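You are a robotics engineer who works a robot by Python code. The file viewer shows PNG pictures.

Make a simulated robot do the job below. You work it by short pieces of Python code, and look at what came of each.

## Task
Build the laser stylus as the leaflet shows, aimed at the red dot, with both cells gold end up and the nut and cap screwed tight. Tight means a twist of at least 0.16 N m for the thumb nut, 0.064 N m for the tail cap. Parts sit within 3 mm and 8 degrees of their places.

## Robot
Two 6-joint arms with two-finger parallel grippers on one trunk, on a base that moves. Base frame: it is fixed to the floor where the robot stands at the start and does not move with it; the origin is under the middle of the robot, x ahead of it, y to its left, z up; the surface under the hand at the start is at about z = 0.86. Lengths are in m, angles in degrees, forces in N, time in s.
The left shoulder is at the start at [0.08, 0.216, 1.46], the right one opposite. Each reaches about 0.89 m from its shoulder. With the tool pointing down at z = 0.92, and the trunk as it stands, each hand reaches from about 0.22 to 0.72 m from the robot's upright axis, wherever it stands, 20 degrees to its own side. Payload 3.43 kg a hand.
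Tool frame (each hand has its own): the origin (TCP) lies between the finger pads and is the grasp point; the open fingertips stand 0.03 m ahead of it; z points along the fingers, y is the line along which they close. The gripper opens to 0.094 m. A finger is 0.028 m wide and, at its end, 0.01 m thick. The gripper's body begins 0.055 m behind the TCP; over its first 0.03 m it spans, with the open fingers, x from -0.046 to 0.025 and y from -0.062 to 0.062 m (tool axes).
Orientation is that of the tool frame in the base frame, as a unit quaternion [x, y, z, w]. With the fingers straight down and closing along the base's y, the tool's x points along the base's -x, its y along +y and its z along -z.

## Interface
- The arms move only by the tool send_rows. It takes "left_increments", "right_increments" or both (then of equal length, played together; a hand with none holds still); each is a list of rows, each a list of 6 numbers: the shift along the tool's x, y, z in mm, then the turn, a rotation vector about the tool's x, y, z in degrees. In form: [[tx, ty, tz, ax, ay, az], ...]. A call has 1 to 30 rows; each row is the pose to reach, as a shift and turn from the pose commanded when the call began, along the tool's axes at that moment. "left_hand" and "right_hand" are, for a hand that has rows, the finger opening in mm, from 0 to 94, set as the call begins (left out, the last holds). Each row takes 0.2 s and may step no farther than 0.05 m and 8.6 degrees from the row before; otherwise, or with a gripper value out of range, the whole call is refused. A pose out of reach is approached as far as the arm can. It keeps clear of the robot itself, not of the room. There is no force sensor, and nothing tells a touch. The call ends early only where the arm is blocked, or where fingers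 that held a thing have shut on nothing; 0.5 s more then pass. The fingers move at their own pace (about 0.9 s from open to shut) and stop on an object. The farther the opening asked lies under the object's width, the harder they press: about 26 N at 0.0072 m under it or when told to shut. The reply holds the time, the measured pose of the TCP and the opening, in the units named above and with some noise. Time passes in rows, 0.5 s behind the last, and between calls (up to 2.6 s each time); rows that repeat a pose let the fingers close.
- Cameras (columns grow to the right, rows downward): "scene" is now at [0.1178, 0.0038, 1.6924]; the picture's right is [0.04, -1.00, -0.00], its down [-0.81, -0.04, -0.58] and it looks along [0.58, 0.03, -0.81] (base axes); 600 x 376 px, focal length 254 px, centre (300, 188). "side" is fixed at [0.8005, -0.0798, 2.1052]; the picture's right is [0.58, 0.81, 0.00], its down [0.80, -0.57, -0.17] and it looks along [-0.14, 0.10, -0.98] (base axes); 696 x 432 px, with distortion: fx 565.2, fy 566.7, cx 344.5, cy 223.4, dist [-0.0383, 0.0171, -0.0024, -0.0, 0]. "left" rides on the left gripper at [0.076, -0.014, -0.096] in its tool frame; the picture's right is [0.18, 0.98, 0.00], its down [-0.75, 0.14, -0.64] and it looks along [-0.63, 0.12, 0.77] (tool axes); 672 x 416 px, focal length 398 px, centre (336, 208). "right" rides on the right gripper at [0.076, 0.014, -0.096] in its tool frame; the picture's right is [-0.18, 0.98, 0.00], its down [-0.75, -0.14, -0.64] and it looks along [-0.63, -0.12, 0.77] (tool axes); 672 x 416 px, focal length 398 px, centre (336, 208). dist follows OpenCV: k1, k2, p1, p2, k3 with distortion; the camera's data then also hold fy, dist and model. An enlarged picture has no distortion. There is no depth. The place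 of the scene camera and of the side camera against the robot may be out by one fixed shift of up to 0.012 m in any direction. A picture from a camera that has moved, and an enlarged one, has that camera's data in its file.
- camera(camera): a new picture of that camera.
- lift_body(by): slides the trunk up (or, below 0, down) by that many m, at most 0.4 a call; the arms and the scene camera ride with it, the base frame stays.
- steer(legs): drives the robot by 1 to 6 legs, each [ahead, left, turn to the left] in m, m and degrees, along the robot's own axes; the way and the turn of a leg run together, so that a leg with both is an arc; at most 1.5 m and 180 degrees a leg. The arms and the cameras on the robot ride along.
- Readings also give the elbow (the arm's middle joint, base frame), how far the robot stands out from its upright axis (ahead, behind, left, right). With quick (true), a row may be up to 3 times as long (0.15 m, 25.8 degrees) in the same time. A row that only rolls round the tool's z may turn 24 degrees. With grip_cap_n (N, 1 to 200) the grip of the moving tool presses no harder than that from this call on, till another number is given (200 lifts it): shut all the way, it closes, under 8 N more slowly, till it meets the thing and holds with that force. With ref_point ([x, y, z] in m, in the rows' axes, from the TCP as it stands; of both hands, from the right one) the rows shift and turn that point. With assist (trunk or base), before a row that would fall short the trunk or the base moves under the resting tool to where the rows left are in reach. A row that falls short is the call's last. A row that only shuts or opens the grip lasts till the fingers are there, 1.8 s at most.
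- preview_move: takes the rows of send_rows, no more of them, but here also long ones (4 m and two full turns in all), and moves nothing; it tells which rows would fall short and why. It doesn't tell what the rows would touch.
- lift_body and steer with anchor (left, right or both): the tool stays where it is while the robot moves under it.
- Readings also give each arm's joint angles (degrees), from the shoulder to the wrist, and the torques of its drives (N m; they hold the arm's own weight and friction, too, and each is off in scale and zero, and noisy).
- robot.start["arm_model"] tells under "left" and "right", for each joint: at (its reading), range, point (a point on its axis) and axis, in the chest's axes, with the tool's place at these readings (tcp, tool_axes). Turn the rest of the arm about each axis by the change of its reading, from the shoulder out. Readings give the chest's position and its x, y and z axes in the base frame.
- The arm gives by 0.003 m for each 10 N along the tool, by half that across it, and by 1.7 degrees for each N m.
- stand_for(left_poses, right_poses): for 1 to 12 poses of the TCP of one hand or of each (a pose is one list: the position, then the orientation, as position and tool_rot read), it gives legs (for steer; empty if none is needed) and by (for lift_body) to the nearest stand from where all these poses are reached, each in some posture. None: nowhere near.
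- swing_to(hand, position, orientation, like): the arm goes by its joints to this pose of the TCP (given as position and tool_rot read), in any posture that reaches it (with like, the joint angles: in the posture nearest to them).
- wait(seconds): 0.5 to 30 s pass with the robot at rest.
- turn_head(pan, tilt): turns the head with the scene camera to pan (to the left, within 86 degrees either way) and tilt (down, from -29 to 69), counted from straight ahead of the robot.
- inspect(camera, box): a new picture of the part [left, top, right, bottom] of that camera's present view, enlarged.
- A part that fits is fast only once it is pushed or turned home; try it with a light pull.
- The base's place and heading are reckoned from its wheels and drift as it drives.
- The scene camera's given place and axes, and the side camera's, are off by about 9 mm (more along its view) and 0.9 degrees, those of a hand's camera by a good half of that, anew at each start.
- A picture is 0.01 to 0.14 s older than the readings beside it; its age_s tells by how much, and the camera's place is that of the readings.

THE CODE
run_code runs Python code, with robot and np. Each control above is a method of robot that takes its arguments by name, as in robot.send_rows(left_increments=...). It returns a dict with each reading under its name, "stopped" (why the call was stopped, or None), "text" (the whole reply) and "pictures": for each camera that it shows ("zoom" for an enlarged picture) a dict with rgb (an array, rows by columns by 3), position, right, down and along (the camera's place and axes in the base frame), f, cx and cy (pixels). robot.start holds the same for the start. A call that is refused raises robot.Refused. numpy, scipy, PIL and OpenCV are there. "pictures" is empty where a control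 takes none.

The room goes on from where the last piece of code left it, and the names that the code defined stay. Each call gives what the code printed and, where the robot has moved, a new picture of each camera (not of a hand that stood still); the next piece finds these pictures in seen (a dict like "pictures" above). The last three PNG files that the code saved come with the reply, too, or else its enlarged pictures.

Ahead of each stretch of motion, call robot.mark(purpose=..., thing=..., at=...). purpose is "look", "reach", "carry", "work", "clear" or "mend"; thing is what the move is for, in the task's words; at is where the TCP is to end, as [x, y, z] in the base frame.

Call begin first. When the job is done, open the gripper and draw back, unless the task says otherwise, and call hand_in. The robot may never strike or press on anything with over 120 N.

Request:
begin()

```text
The code runs in /workdir/runs/start0.
t: 0.0
left_position: [0.5168, 0.2192, 0.9996]
left_tool_rot: [0.0, 1.0, 0.0, 0.0]
left_gripper_width: 0.0942
left_joint angles: [0.4, 14.8, 0.0, 97.4, 0.0, -112.3, -0.4]
left_joint torques: [-1.47, 13.7, 1.05, 7.42, 0.0, 0.0, 0.05]
left_elbow: [0.2065, 0.2147, 1.1206]
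right_position: [0.4651, -0.557, 0.9985]
right_tool_rot: [-0.001, 1.0, 0.0, -0.001]
right_gripper_width: 0.094
right_joint angles: [41.5, 27.1, 0.0, 78.5, 0.0, -105.5, -41.5]
right_joint torques: [1.03, 16.66, 0.04, 6.62, 0.07, 0.1, 0.1]
right_elbow: [0.2261, -0.3453, 1.1524]
trunk travel left (down, up): [-0.791, 0.049]
robot x, y, heading: [-0.0003, 0.002, -0.2]
stands out: [0.563, 0.332, 0.304, 0.618]
chest position: [0.0, -0.0013, 1.4604]
chest axes: [[1.0, 0.0, -0.0002], [0.0, 1.0, 0.0001], [0.0002, -0.0001, 1.0]]
head pan, tilt: [2.6, 54.2]
at 0 s; pictures: scene, right, left, side
```

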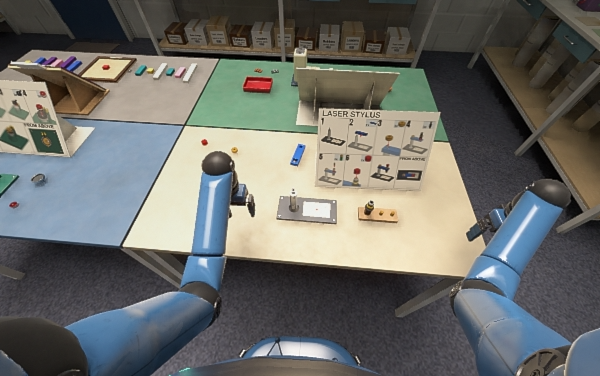

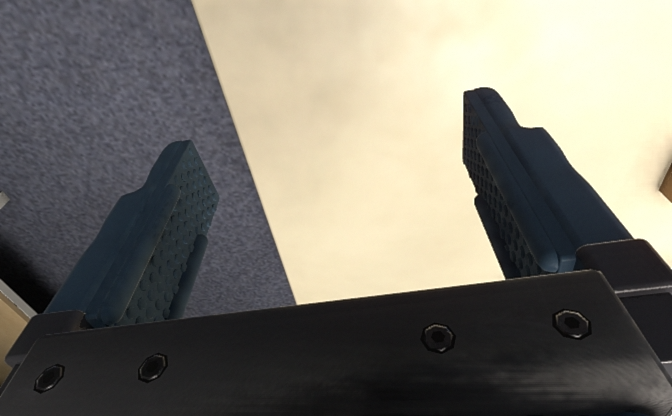

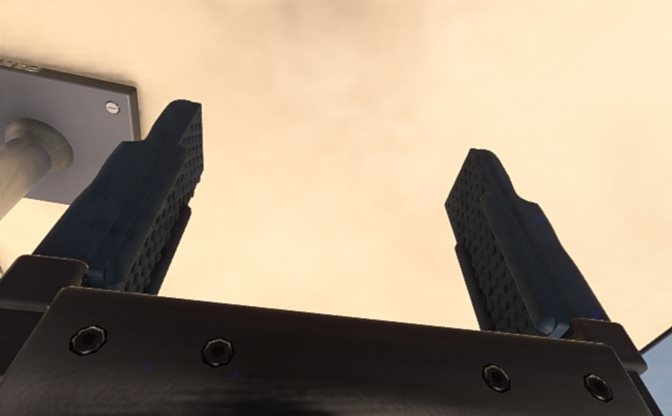

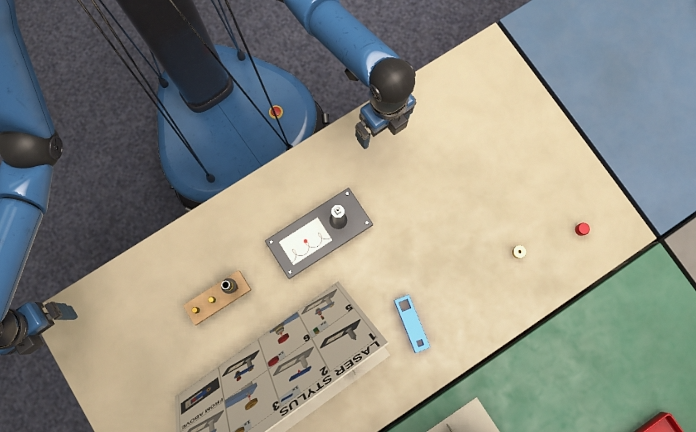

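```python
from PIL import Image
def save(p,name): Image.fromarray(p['rgb']).save(name)
r=robot.inspect(camera='scene',box=[310,100,445,195]); p=r['pictures']['zoom']; print(p['rgb'].shape,{k:v for k,v in p.items() if k!='rgb'}); save(p,'a.png')
print(robot.start.keys()); print(robot.start['arm_model'])
```

```text
(376, 600, 3) {'position': array([0.1178, 0.0038, 1.6924]), 'right': array([ 4.46e-02, -9.99e-01, -1.00e-04]), 'down': array([-0.8102, -0.0361, -0.585 ]), 'along': array([ 0.5844,  0.0262, -0.811 ]), 'f': 1006.2, 'cx': -6.7, 'cy': 348.3, 'age_s': 0.117}
dict_keys(['stopped', 'text', 't', 'left_position', 'left_tool_rot', 'left_gripper_width', 'left_joint angles', 'left_joint torques', 'left_elbow', 'right_position', 'right_tool_rot', 'right_gripper_width', 'right_joint angles', 'right_joint torques', 'right_elbow', 'trunk travel left (down, up)', 'robot x, y, heading', 'stands out', 'chest position', 'chest axes', 'head pan, tilt', 'pictures', 'arm_model'])
{'left': {'at': [0.43, 14.82, 0.0, 97.43, 0.0, -112.25, -0.43], 'range': [[-107.0, 107.0], [-66.0, 124.0], [0.0, 0.0], [2.0, 147.0], [-164.0, 164.0], [-115.0, 115.0], [-172.0, 172.0]], 'point': [[0.0796, 0.2157, 0.1021], [0.0797, 0.2157, 0.0002], [0.1075, 0.2159, -0.1049], [0.2082, 0.2167, -0.3407], [0.3163, 0.2175, -0.3364], [0.5161, 0.219, -0.2546], [0.5161, 0.219, -0.3246]], 'axis': [[-0.0002, 0.0001, 1.0], [0.0076, -1.0, 0.0001], [0.0, 0.0, 0.0], [0.0076, -1.0, 0.0001], [-0.9254, -0.007, -0.3789], [0.0076, -1.0, 0.0], [-0.0002, 0.0, 1.0]], 'slides': [False, False, False, False, False, False, False], 'tcp': [0.5162, 0.219, -0.4596], 'tool_axes': [[-1.0, 0.0, -0.0002], [0.0, 1.0, 0.0], [0.0002, 0.0, -1.0]]}, 'right': {'at': [41.53, 27.1, 0.0, 78.46, 0.0, -105.55, -41.53], 'range': [[-107.0, 107.0], [-66.0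, 124.0], [0.0, 0.0], [2.0, 147.0], [-164.0, 164.0], [-115.0, 115.0], [-172.0, 172.0]], 'point': [[0.0796, -0.2155, 0.1021], [0.0797, -0.2155, 0.0002], [0.1168, -0.2484, -0.0965], [0.228, -0.3468, -0.3055], [0.3087, -0.4183, -0.3139], [0.4644, -0.5562, -0.256], [0.4645, -0.5563, -0.326]], 'axis': [[0.0002, -0.0001, -1.0], [-0.663, -0.7486, -0.0001], [0.0, 0.0, 0.0], [-0.663, -0.7486, -0.0001], [0.7212, -0.6387, 0.2684], [-0.663, -0.7486, 0.0], [0.0003, -0.0002, -1.0]], 'slides': [False, False, False, False, False, False, False], 'tcp': [0.4645, -0.5563, -0.461], 'tool_axes': [[-1.0, 0.0001, -0.0003], [0.0001, 1.0, -0.0002], [0.0003, -0.0002, -1.0]]}}
at 0 s; pictures: a.png
```

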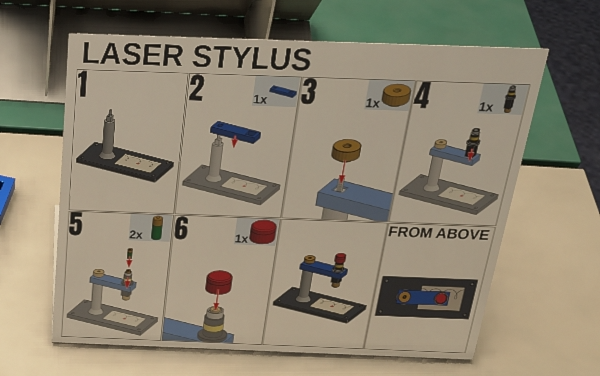

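```python
def zoom(cam,box,name=None):
    r=robot.inspect(camera=cam,box=list(box)); p=r['pictures']['zoom']
    if name: save(p,name)
    return p
def grid(ps,name,cols=2,scale=1):
    ims=[p['rgb'] if isinstance(p,dict) else p for p in ps]
    h=max(i.shape[0] for i in ims); w=max(i.shape[1] for i in ims)
    rows=(len(ims)+cols-1)//cols
    o=np.zeros((h*rows,w*cols,3),np.uint8)
    for k,i in enumerate(ims): o[(k//cols)*h:(k//cols)*h+i.shape[0],(k%cols)*w:(k%cols)*w+i.shape[1]]=i
    im=Image.fromarray(o)
    if scale!=1: im=im.resize((int(im.width*scale),int(im.height*scale)),Image.LANCZOS)
    im.save(name)
ps=[zoom('scene',b) for b in ([316,115,378,155],[372,117,436,157],[312,150,374,190],[366,152,430,192])]
grid(ps[:2],'a.png',2,1.5);grid(ps[2:],'b.png',2,1.5)
```

```text
at 0 s; pictures: a.png, b.png
```

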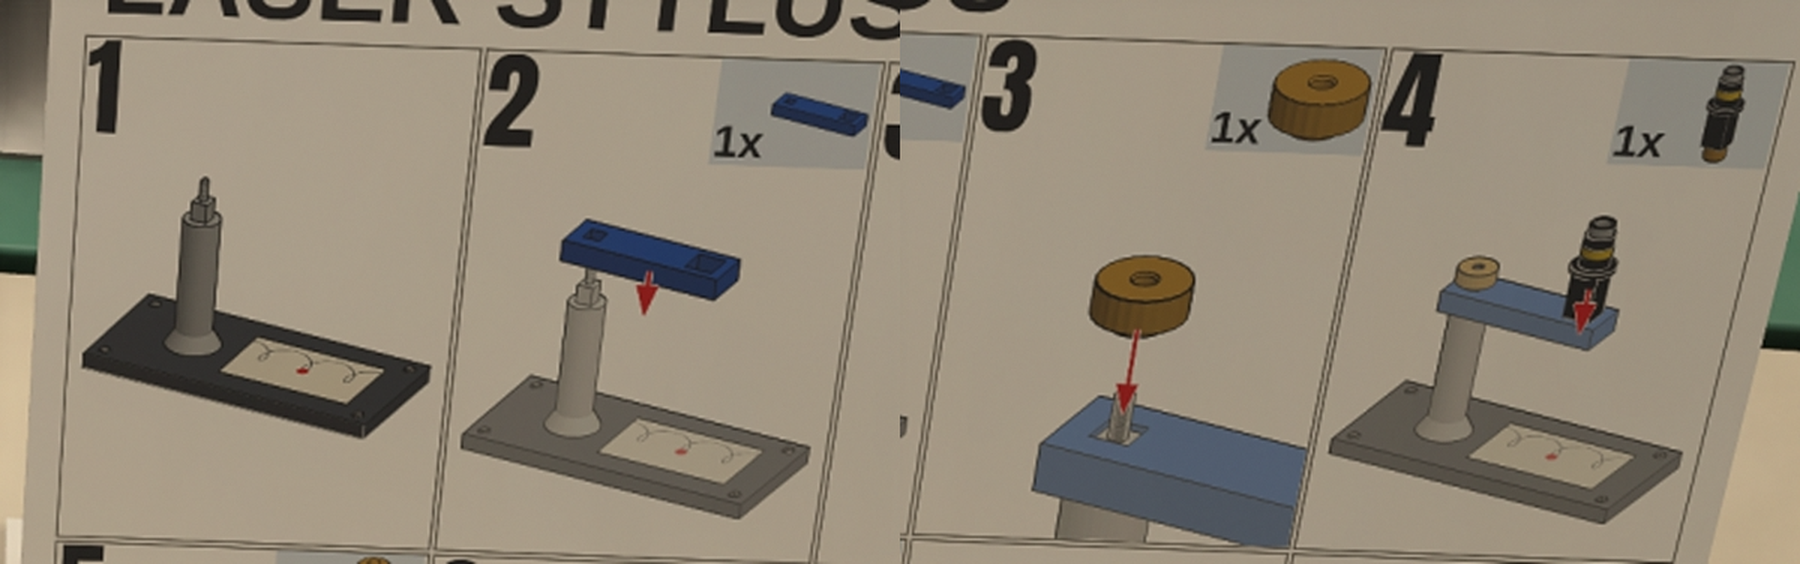

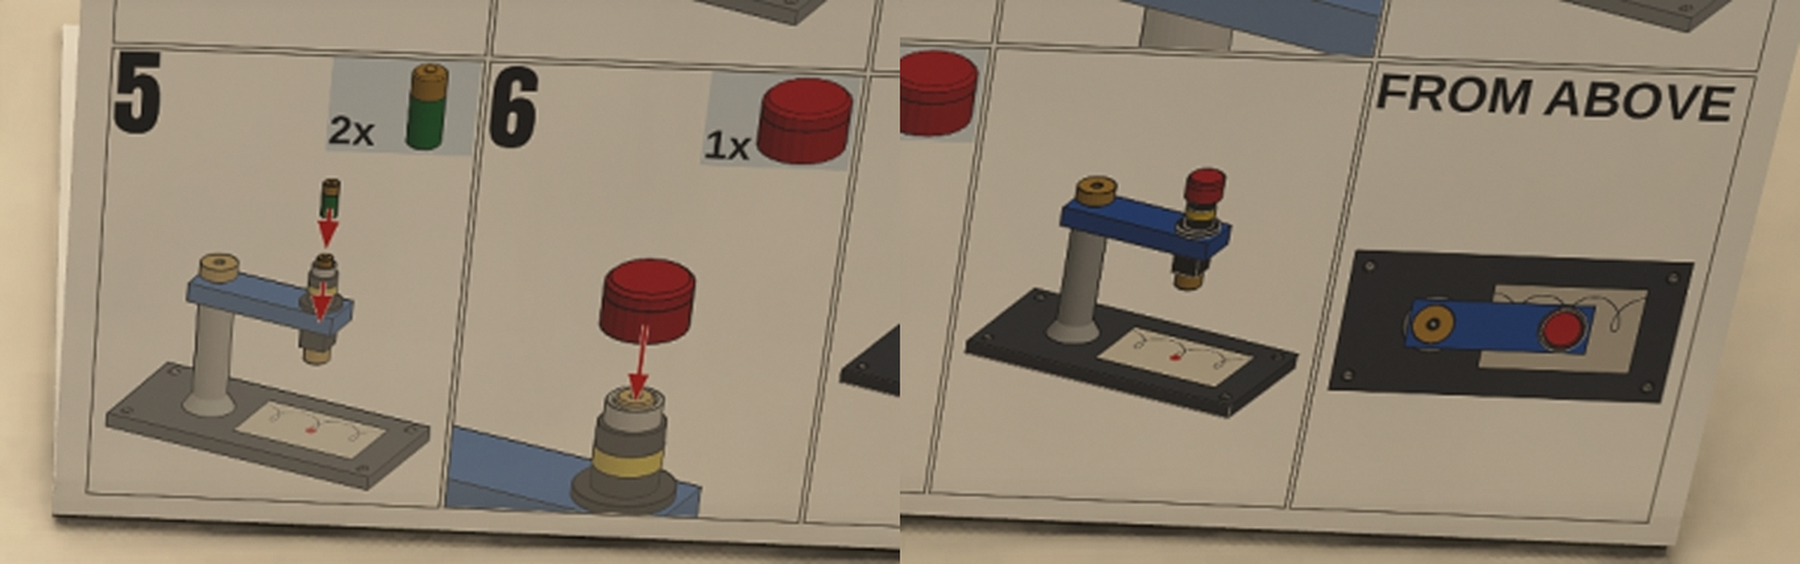

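```python
ps=[zoom('scene',b) for b in ([270,182,346,228],[345,190,409,230],[270,138,326,172],[192,130,248,166])]
grid(ps,'a.png',2,1.3)
qs=[zoom('side',b) for b in ([255,180,385,285],[175,265,265,330],[370,285,460,360],[500,210,605,275])]
grid(qs,'b.png',2,1.2)
```

```text
at 0 s; pictures: a.png, b.png
```

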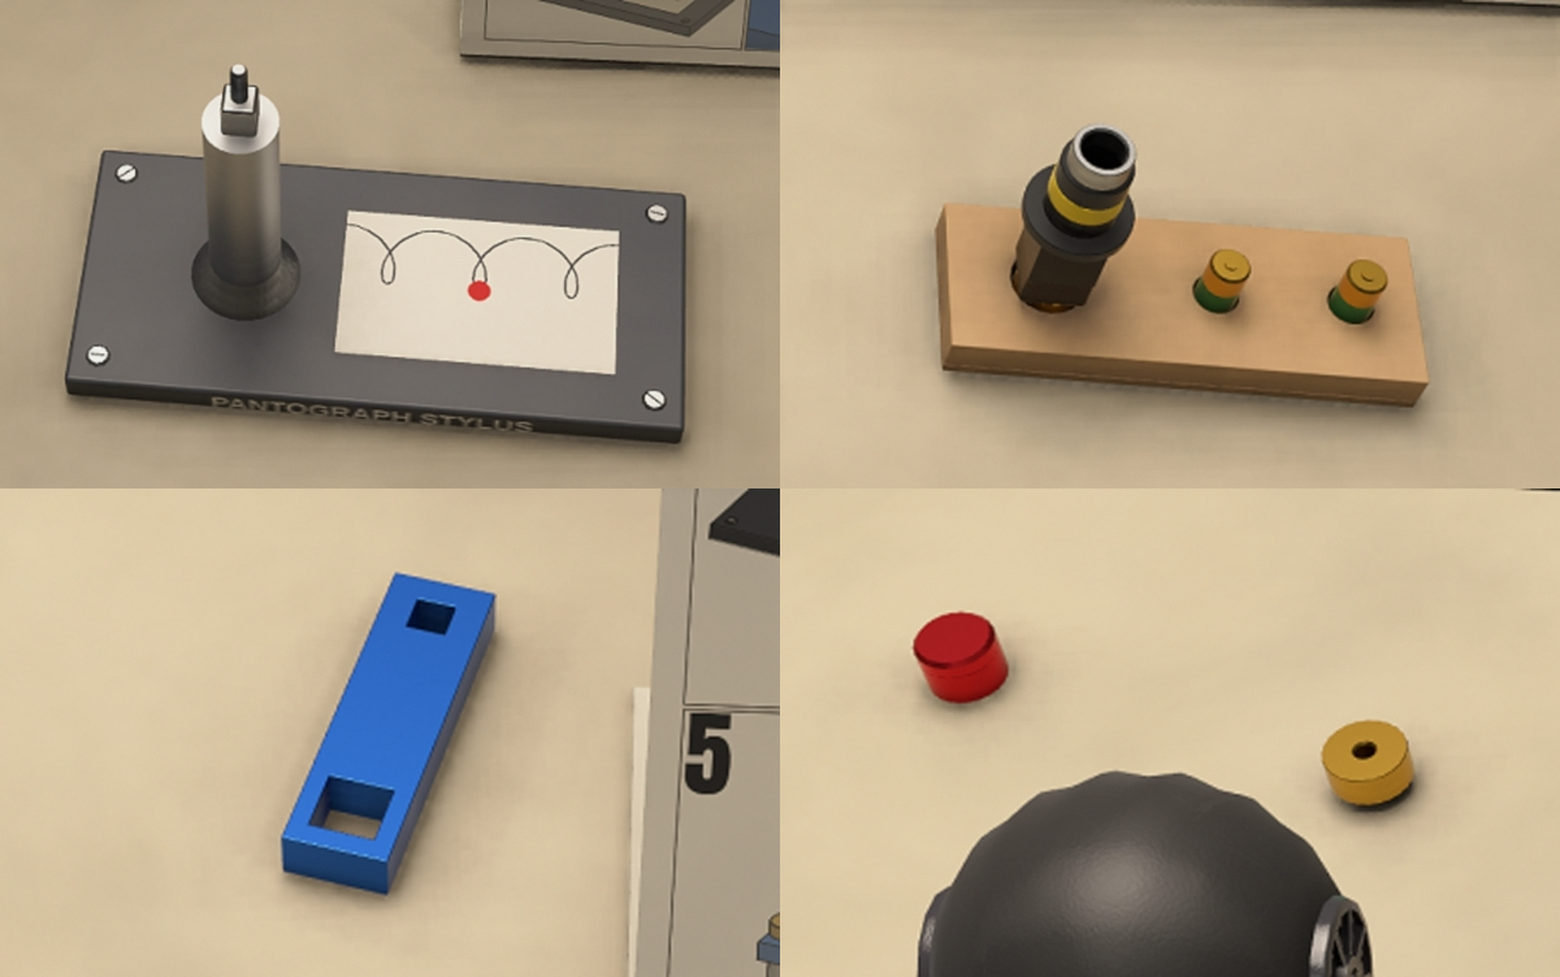

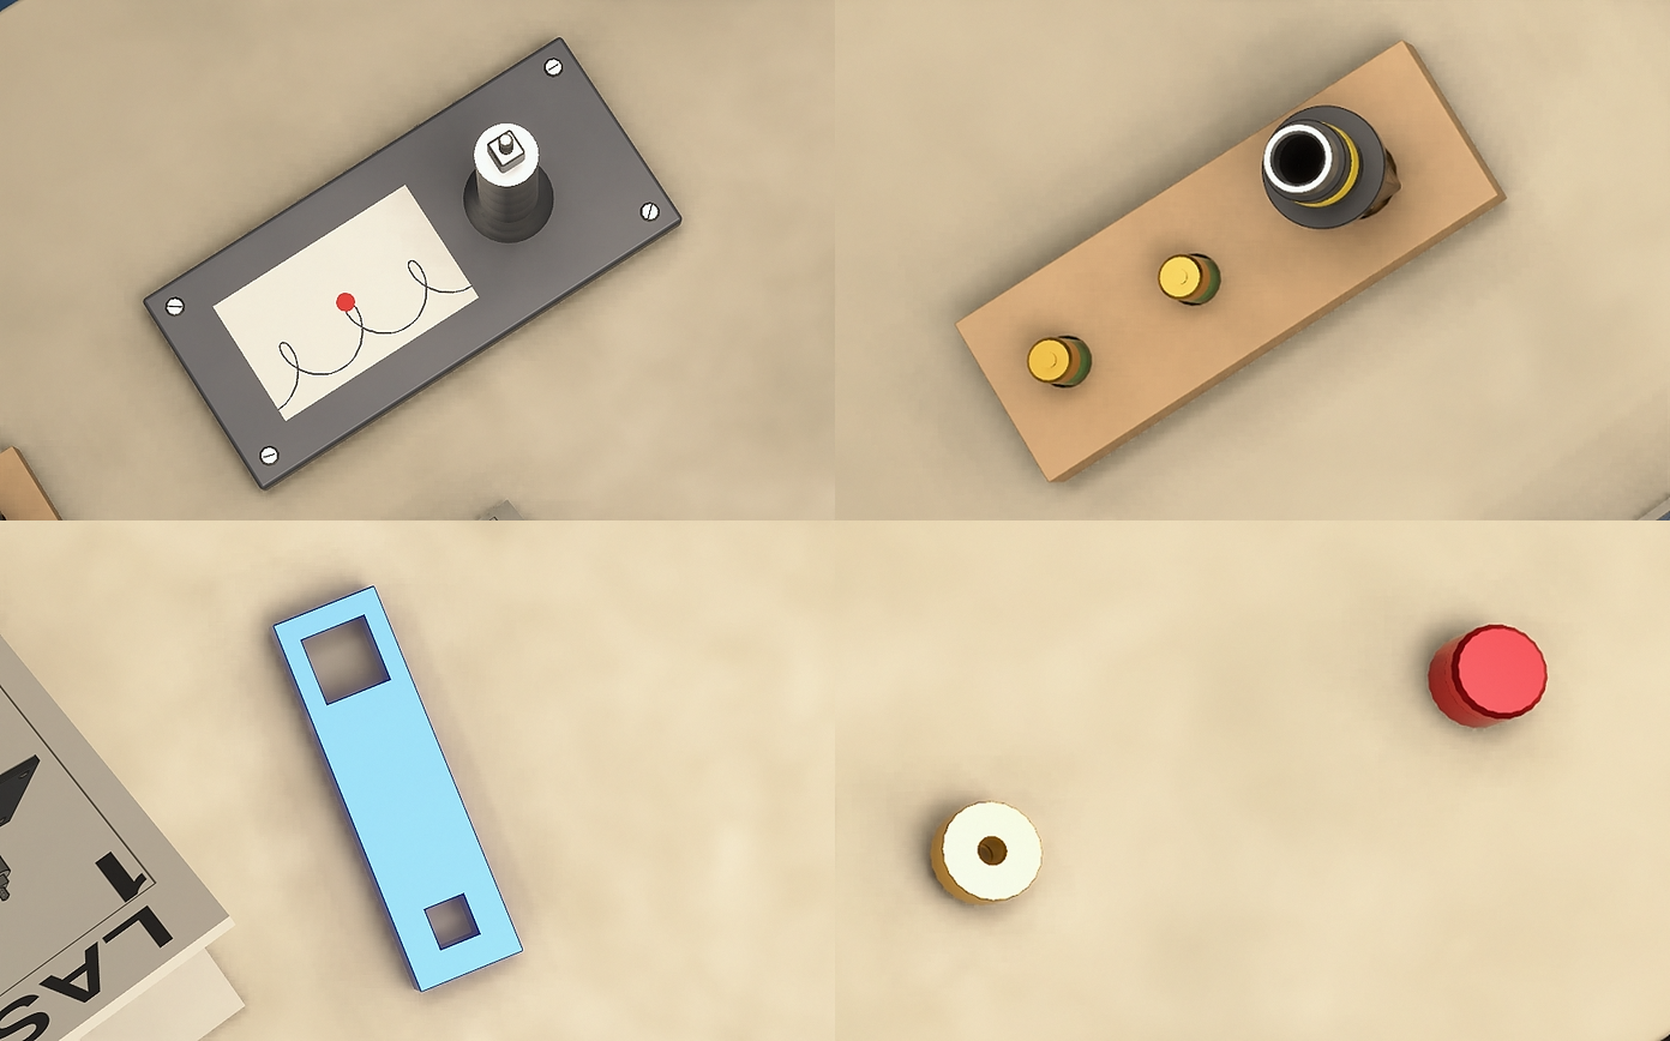

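```python
import cv2
from scipy.spatial.transform import Rotation as Rot
from scipy.optimize import least_squares
np.set_printoptions(precision=4,suppress=True,linewidth=160)
def ray(p,u,v):
    d=p['along']+p['right']*(u-p['cx'])/p['f']+p['down']*(v-p['cy'])/p.get('fy',p['f'])
    return np.array(p['position']),d/np.linalg.norm(d)
def onz(p,u,v,z):
    o,d=ray(p,u,v); return o+d*(z-o[2])/d[2]
def tri(obs):
    A=np.zeros((3,3));b=np.zeros(3);R=[]
    for p,u,v in obs:
        o,d=ray(p,u,v); M=np.eye(3)-np.outer(d,d);A+=M;b+=M@o;R.append((M,o))
    x=np.linalg.solve(A,b); return x,[round(1000*np.linalg.norm(M@(x-o)),1) for M,o in R]
for p in ps+qs: print(p['rgb'].shape,{k:v for k,v in p.items() if k!='rgb'})
def S(x,y):
    x/=1.3;y/=1.3;k=int(x//600)+2*int(y//376); return (ps[k],x%600,y%376)
def Q(x,y):
    h,w=qs[0]['rgb'].shape[:2]
    x/=1.2;y/=1.2;k=int(x//w)+2*int(y//h); return (qs[k],x%w,y%h)
pairs={'dot':((479,291),(345,302)),'scr_nl':((97,354),(553,67)),'scr_fl':((126,173),(649,211)),'scr_fr':((657,213),(269,455)),'scr_nr':((654,399),(174,306)),
'stud':((238,69),(505,139)),'barrel':((1104,149),(1298,158)),'c1':((1230,266),(1181,277)),'c2':((1367,277),(1049,360)),
'bar_nl':((282,836),(374,586)),'bar_nr':((387,859),(274,626)),'bar_fl':((396,573),(522,950)),'bar_fr':((496,594),(421,991)),'cap':((954,637),(1502,669)),'nut':((1364,749),(992,850))}
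for k,(a,b) in pairs.items(): print(k,*tri([S(*a),Q(*b)]))
```

```text
(376, 600, 3) {'position': array([0.1178, 0.0038, 1.6924]), 'right': array([ 0.0446, -0.999 , -0.0001]), 'down': array([-0.8102, -0.0361, -0.585 ]), 'along': array([ 0.5844,  0.0262, -0.811 ]), 'f': 2007.0, 'cx': 236.8, 'cy': 53.8, 'age_s': 0.117}
(376, 600, 3) {'position': array([0.1178, 0.0038, 1.6924]), 'right': array([ 0.0446, -0.999 , -0.0001]), 'down': array([-0.8102, -0.0361, -0.585 ]), 'along': array([ 0.5844,  0.0262, -0.811 ]), 'f': 2383.3, 'cx': -421.9, 'cy': -18.2, 'age_s': 0.117}
(376, 600, 3) {'position': array([0.1178, 0.0038, 1.6924]), 'right': array([ 0.0446, -0.999 , -0.0001]), 'down': array([-0.8102, -0.0361, -0.585 ]), 'along': array([ 0.5844,  0.0262, -0.811 ]), 'f': 2723.8, 'cx': 321.4, 'cy': 541.6, 'age_s': 0.117}
(376, 600, 3) {'position': array([0.1178, 0.0038, 1.6924]), 'right': array([ 0.0446, -0.999 , -0.0001]), 'down': array([-0.8102, -0.0361, -0.585 ]), 'along': array([ 0.5844,  0.0262, -0.811 ]), 'f': 2655.2, 'cx': 1135.6, 'cy': 605.8, 'age_s': 0.117}
(434, 696, 3) {'position': array([ 0.8005, -0.0798,  2.1052]), 'right': array([0.5797, 0.8148, 0.    ]), 'down': array([ 0.8022, -0.5708, -0.1749]), 'along': array([-0.1425,  0.1014, -0.9846]), 'f': 2339.3, 'cx': 449.7, 'cy': 178.9, 'age_s': 0.117}
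(434, 696, 3) {'position': array([ 0.8005, -0.0798,  2.1052]), 'right': array([0.5797, 0.8148, 0.    ]), 'down': array([ 0.8022, -0.5708, -0.1749]), 'along': array([-0.1425,  0.1014, -0.9846]), 'f': 3748.3, 'cx': 1177.1, 'cy': -275.9, 'age_s': 0.117}
(434, 696, 3) {'position': array([ 0.8005, -0.0798,  2.1052]), 'right': array([0.5797, 0.8148, 0.    ]), 'down': array([ 0.8022, -0.5708, -0.1749]), 'along': array([-0.1425,  0.1014, -0.9846]), 'f': 3252.4, 'cx': -59.5, 'cy': -354.3, 'age_s': 0.117}
(434, 696, 3) {'position': array([ 0.8005, -0.0798,  2.1052]), 'right': array([0.5797, 0.8148, 0.    ]), 'down': array([ 0.8022, -0.5708, -0.1749]), 'along': array([-0.1425,  0.1014, -0.9846]), 'f': 3685.4, 'cx': -1016.7, 'cy': 90.3, 'age_s': 0.117}
dot [ 0.606  -0.0412  0.8815] [np.float64(5.1), np.float64(5.1)]
scr_nl [0.5727 0.0943 0.8838] [np.float64(4.7), np.float64(4.7)]
scr_fl [0.6504 0.0909 0.8829] [np.float64(4.4), np.float64(4.4)]
scr_fr [ 0.6424 -0.1066  0.8814] [np.float64(5.1), np.float64(5.1)]
scr_nr [ 0.5643 -0.1032  0.8821] [np.float64(5.4), np.float64(5.4)]
stud [0.609  0.044  1.0091] [np.float64(4.4), np.float64(4.4)]
barrel [ 0.5985 -0.2261  0.9567] [np.float64(5.6), np.float64(5.6)]
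c1 [ 0.5967 -0.2763  0.8987] [np.float64(5.8), np.float64(5.8)]
c2 [ 0.5949 -0.3166  0.8985] [np.float64(6.0), np.float64(6.0)]
bar_nl [0.8303 0.0729 0.8852] [np.float64(4.0), np.float64(4.0)]
bar_nr [0.8223 0.0405 0.8855] [np.float64(4.2), np.float64(4.2)]
bar_fl [0.9455 0.044  0.8839] [np.float64(4.0), np.float64(4.0)]
bar_fr [0.9374 0.0115 0.8839] [np.float64(4.0), np.float64(4.0)]
cap [0.9386 0.4703 0.8882] [np.float64(2.2), np.float64(2.2)]
nut [0.8961 0.3246 0.8854] [np.float64(3.2), np.float64(3.2)]
at 0 s; pictures: none, as the robot has not moved
```

```python
g=[zoom('scene',[205,170,285,225]),zoom('scene',[450,195,530,250]),zoom('side',[335,85,431,155]),zoom('side',[0,285,96,350])]
grid(g,'a.png',2,1.3)
h=[zoom('left',[60,85,280,305]),zoom('left',[420,135,640,345]),zoom('right',[40,125,260,340]),zoom('right',[430,75,650,290])]
grid(h,'b.png',2,1.3)
k=[zoom('side',[60,0,400,230]),zoom('scene',[90,220,520,376]),zoom('side',[150,260,420,432]),zoom('left',[0,50,200,230])]
grid(k,'c.png',2,1.3)
print({k:v for k,v in robot.start['pictures']['left'].items() if k!='rgb'})
print({k:v for k,v in robot.start['pictures']['side'].items() if k!='rgb'})
r=robot.camera(camera='left'); print(r['text']); print(r.keys())
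```

```text
{'position': array([0.4398, 0.2037, 1.0949]), 'right': array([-0.1855,  0.9826,  0.0005]), 'down': array([0.7532, 0.1419, 0.6423]), 'along': array([ 0.6311,  0.1195, -0.7665]), 'f': 398.1, 'cx': 336.0, 'cy': 208.0, 'age_s': 0.114}
{'position': array([ 0.8005, -0.0798,  2.1052]), 'right': array([0.5797, 0.8148, 0.    ]), 'down': array([ 0.8022, -0.5708, -0.1749]), 'along': array([-0.1425,  0.1014, -0.9846]), 'f': 565.2, 'cx': 344.5, 'cy': 223.4, 'fy': 566.7, 'dist': array([-0.0383,  0.0171, -0.0024, -0.    ,  0.    ]), 'model': 'radial', 'age_s': 0.117}
taken
dict_keys(['stopped', 'text', 'taken', 'pictures'])
at 0 s; pictures: a.png, b.png, c.png
```

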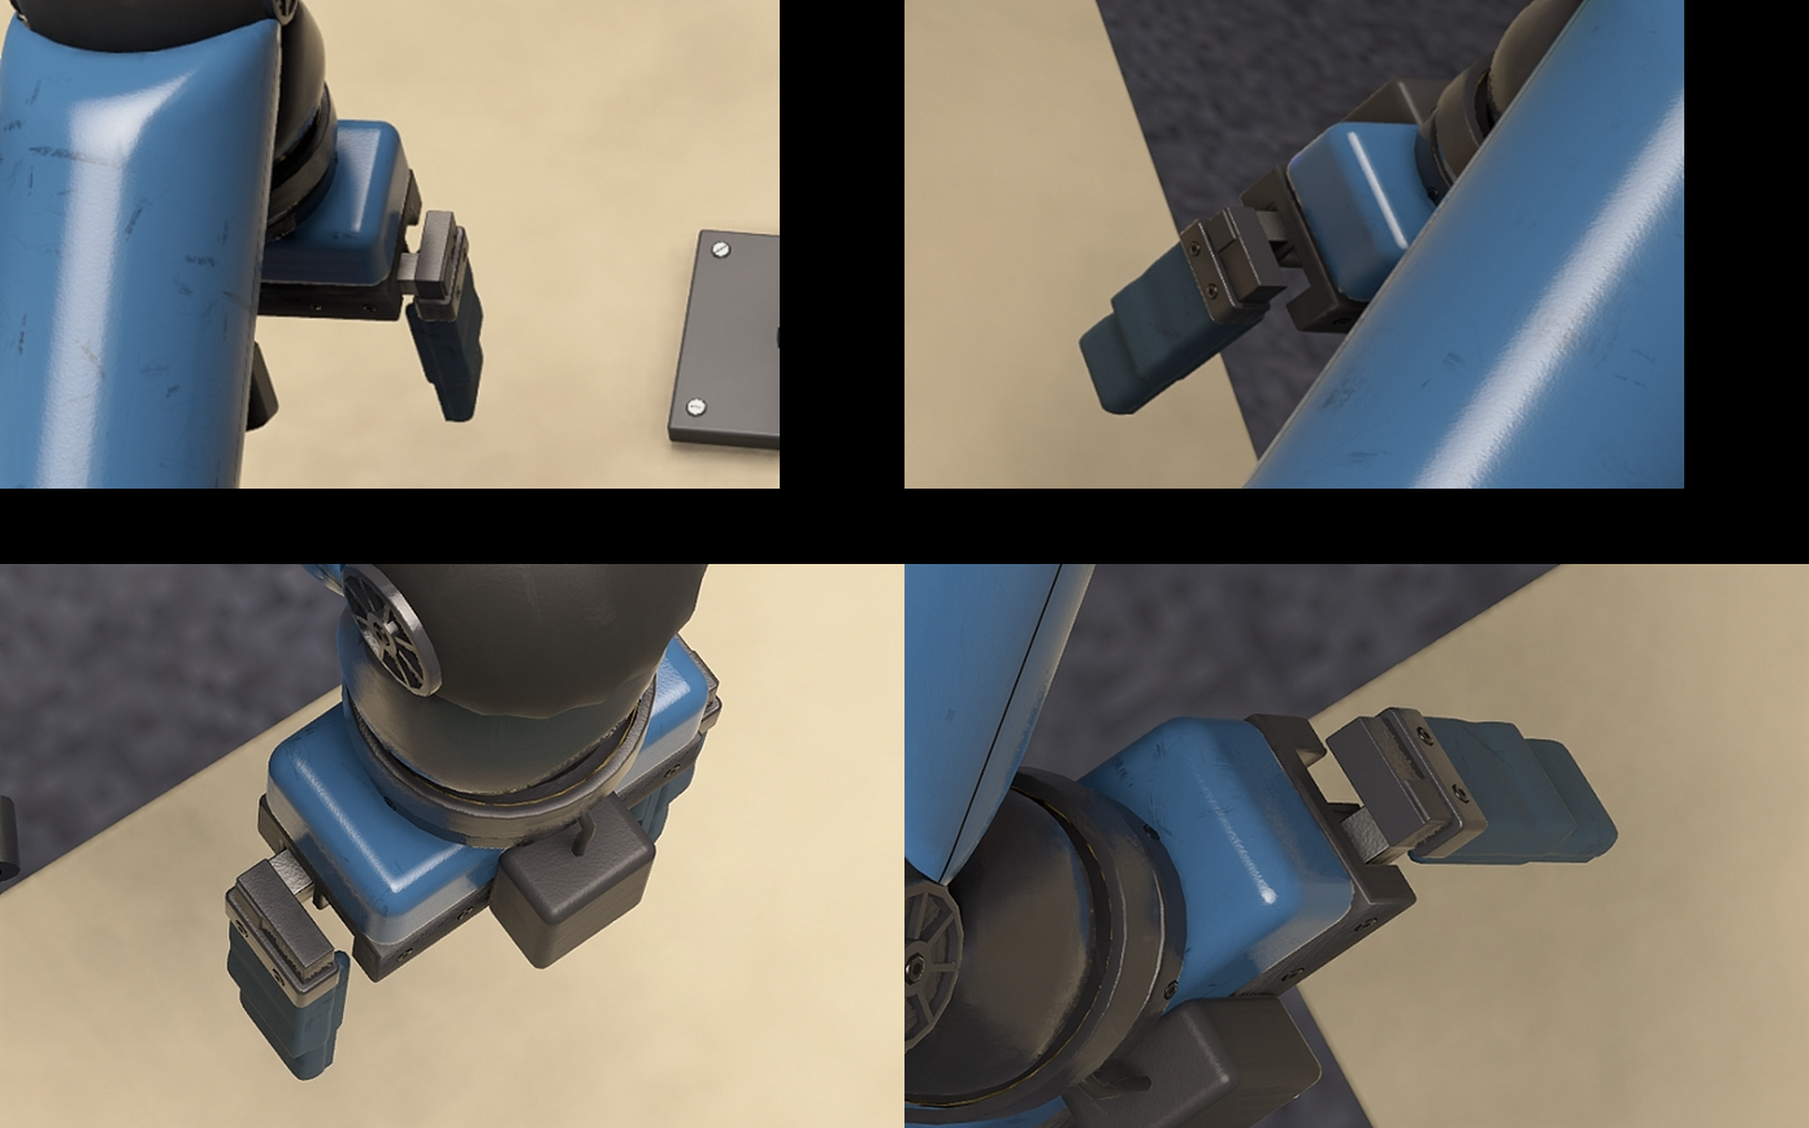

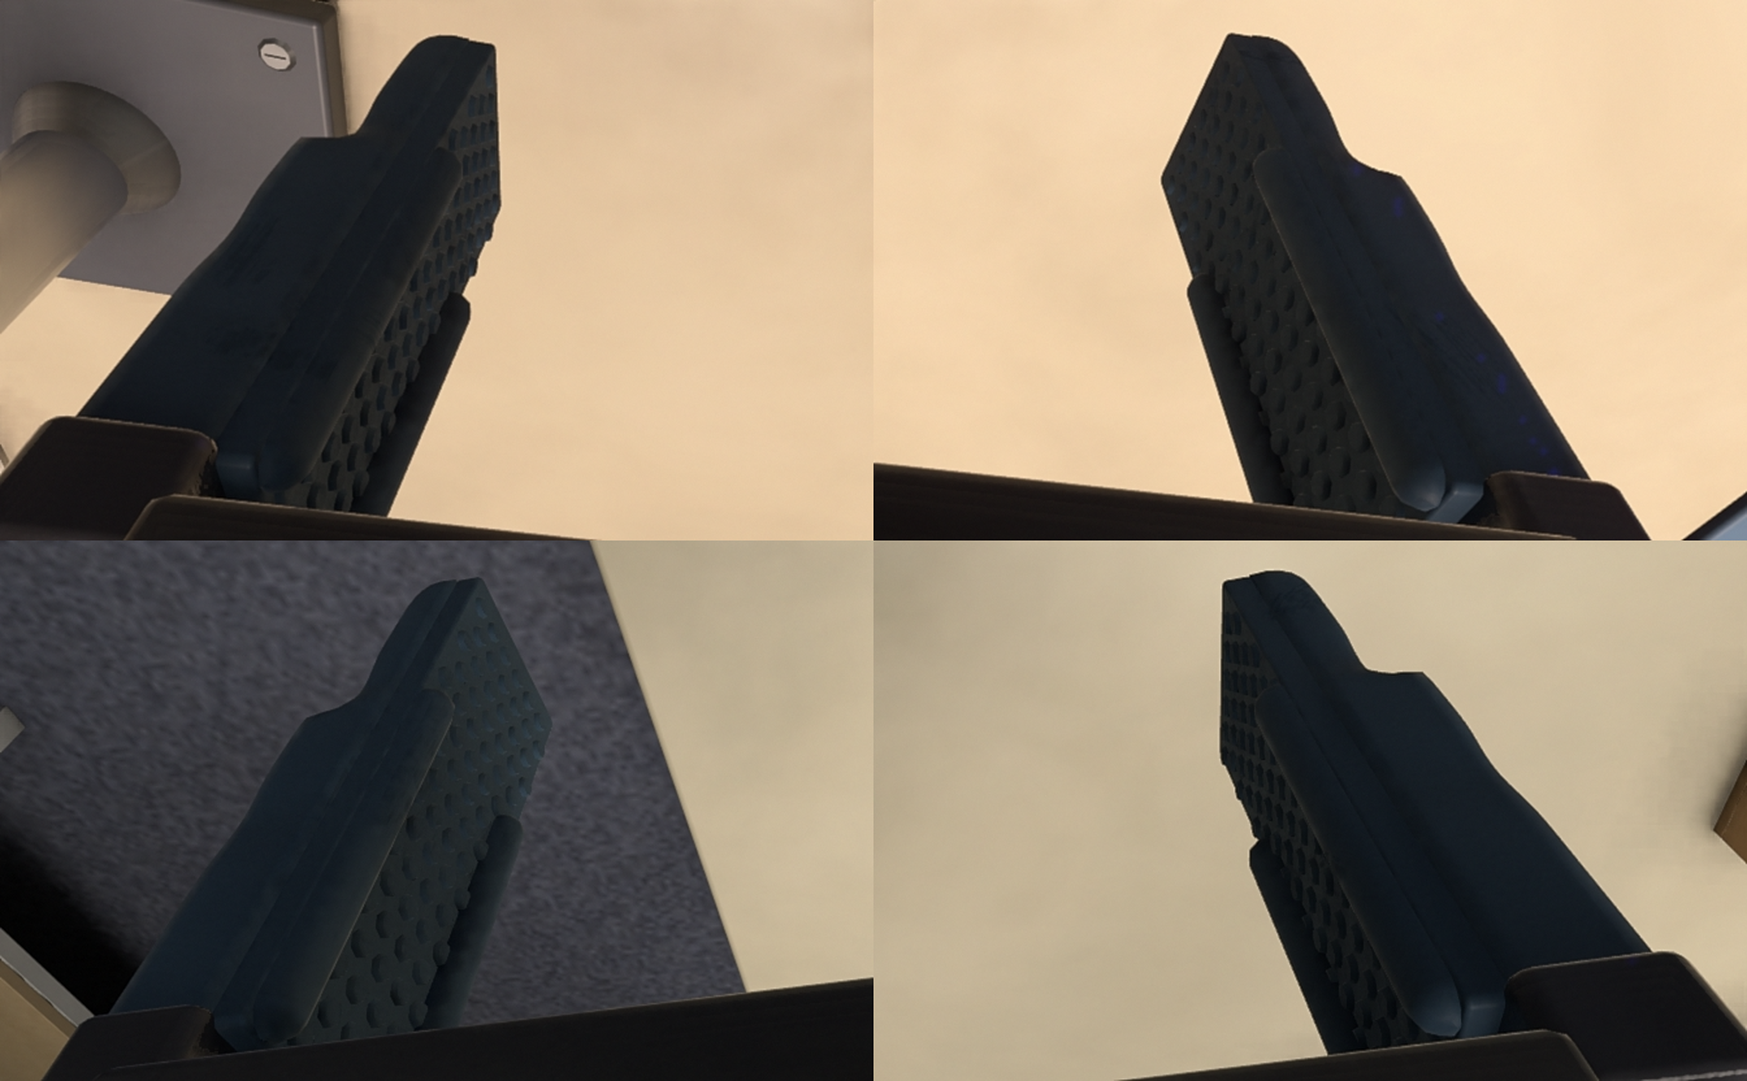

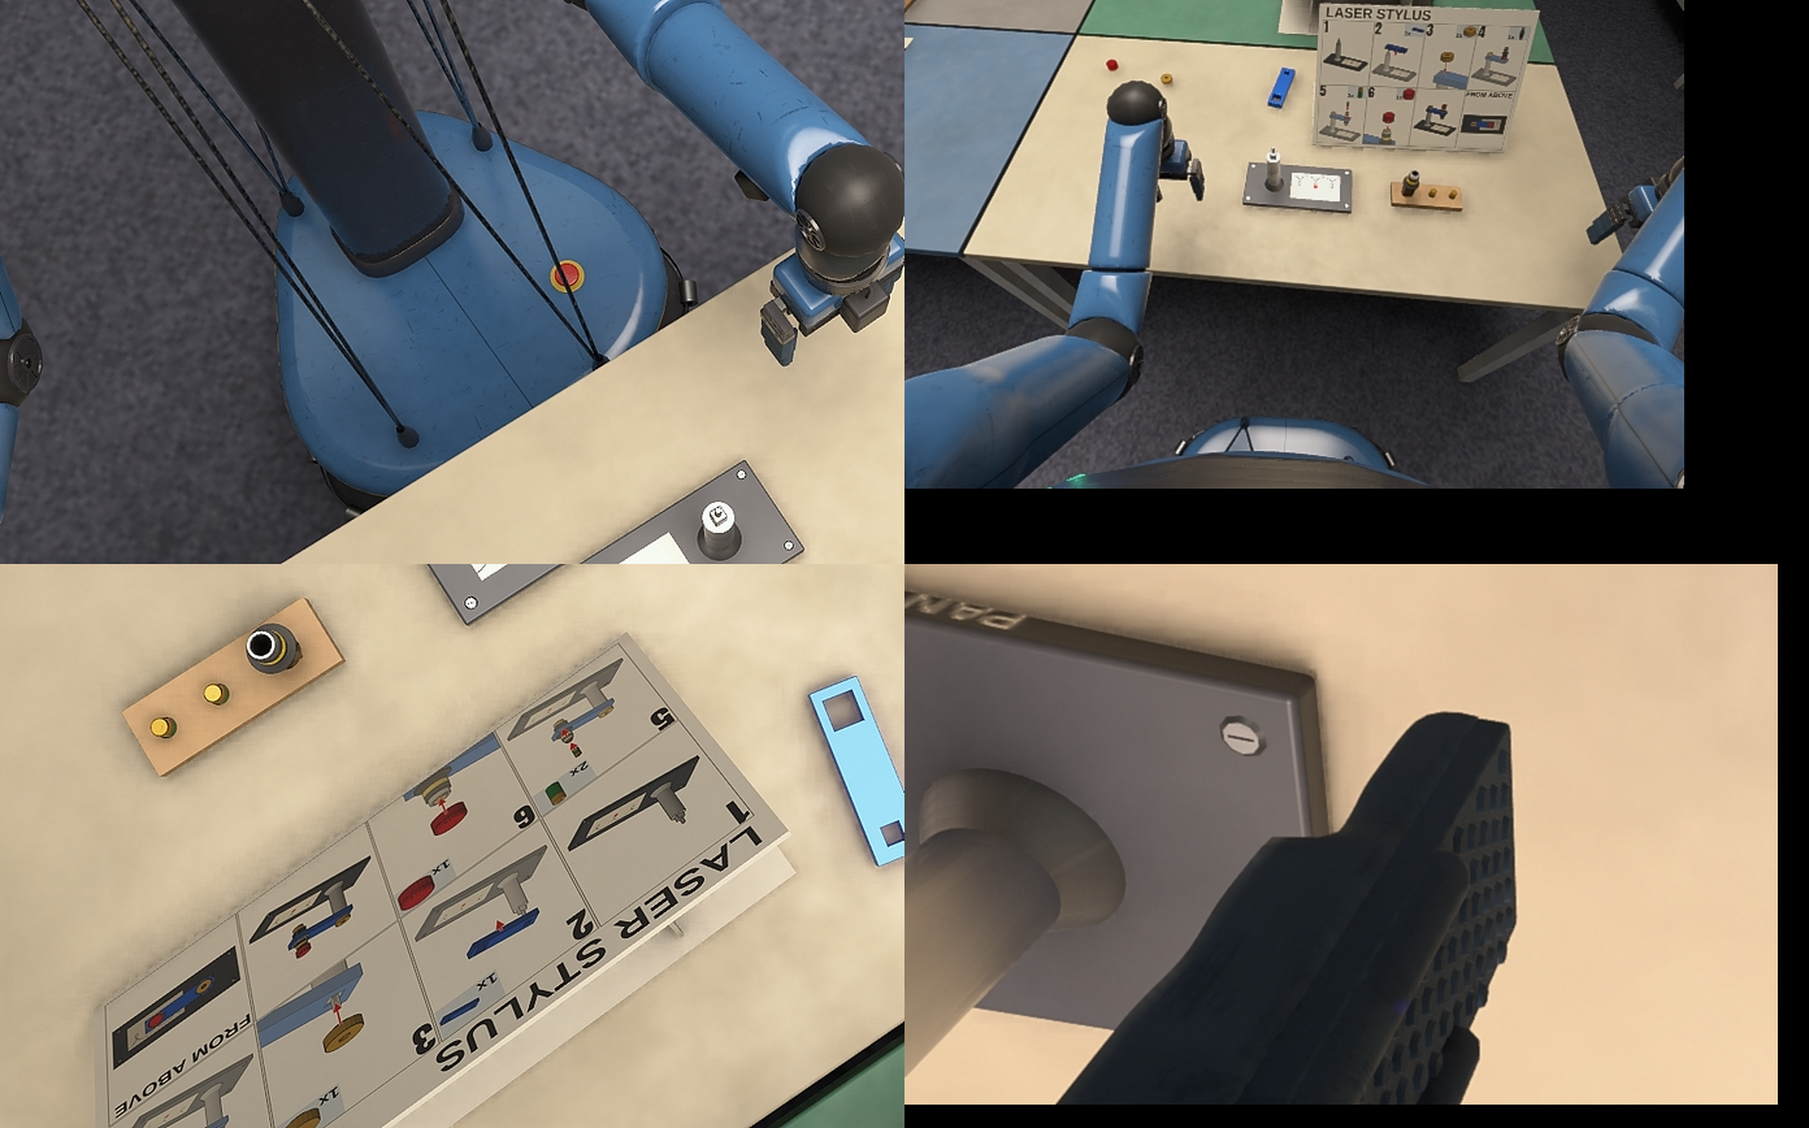

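```python
from PIL import ImageDraw
SZ={'scene':(600,376),'side':(696,432),'left':(672,416),'right':(672,416)}
ST=dict(robot.start); STAND=0; EPOCH=0
def tool(hand,st=None):
    st=st or ST
    return np.array(st[hand+'_position'],float),Rot.from_quat(st[hand+'_tool_rot']).as_matrix()
def tag(p,cam):
    p['cam']=cam;p['stand']=STAND;p['epoch']=EPOCH;p['st']={k:v for k,v in ST.items() if k not in('pictures','arm_model','text')};return p
def zoom(cam,box,name=None):
    r=robot.inspect(camera=cam,box=[float(b) for b in box]); p=tag(r['pictures']['zoom'],cam)
    if name: save(p,name)
    return p
def zat(cam,u,v,k=6):
    W,H=SZ[cam];w=W/k/2;h=H/k/2
    u=min(max(u,w),W-w);v=min(max(v,h),H-h)
    return zoom(cam,[round(u-w),round(v-h),round(u+w),round(v+h)])
def full(cam): return tag(robot.camera(camera=cam)['pictures'][cam],cam)
def gam(p,g=0.5):
    a=p['rgb'] if isinstance(p,dict) else p
    return (255*(a/255.)**g).astype(np.uint8)
hz=[zat('left',195,135,4.5),zat('left',465,178,4.5),zat('right',200,170,4.5),zat('right',470,125,4.5)]
grid([gam(p,0.6) for p in hz],'a.png',2,1.4)
hs=[zat('left',155,335,3),zat('left',550,360,3.5),zat('right',100,350,3.5),zat('right',510,315,3)]
grid([gam(p,0.6) for p in hs],'b.png',2,1.4)
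print([p['rgb'].shape for p in hz+hs])
```

```text
[(416, 672, 3), (416, 672, 3), (416, 672, 3), (416, 672, 3), (416, 672, 3), (416, 672, 3), (416, 672, 3), (416, 672, 3)]
at 0 s; pictures: a.png, b.png
```

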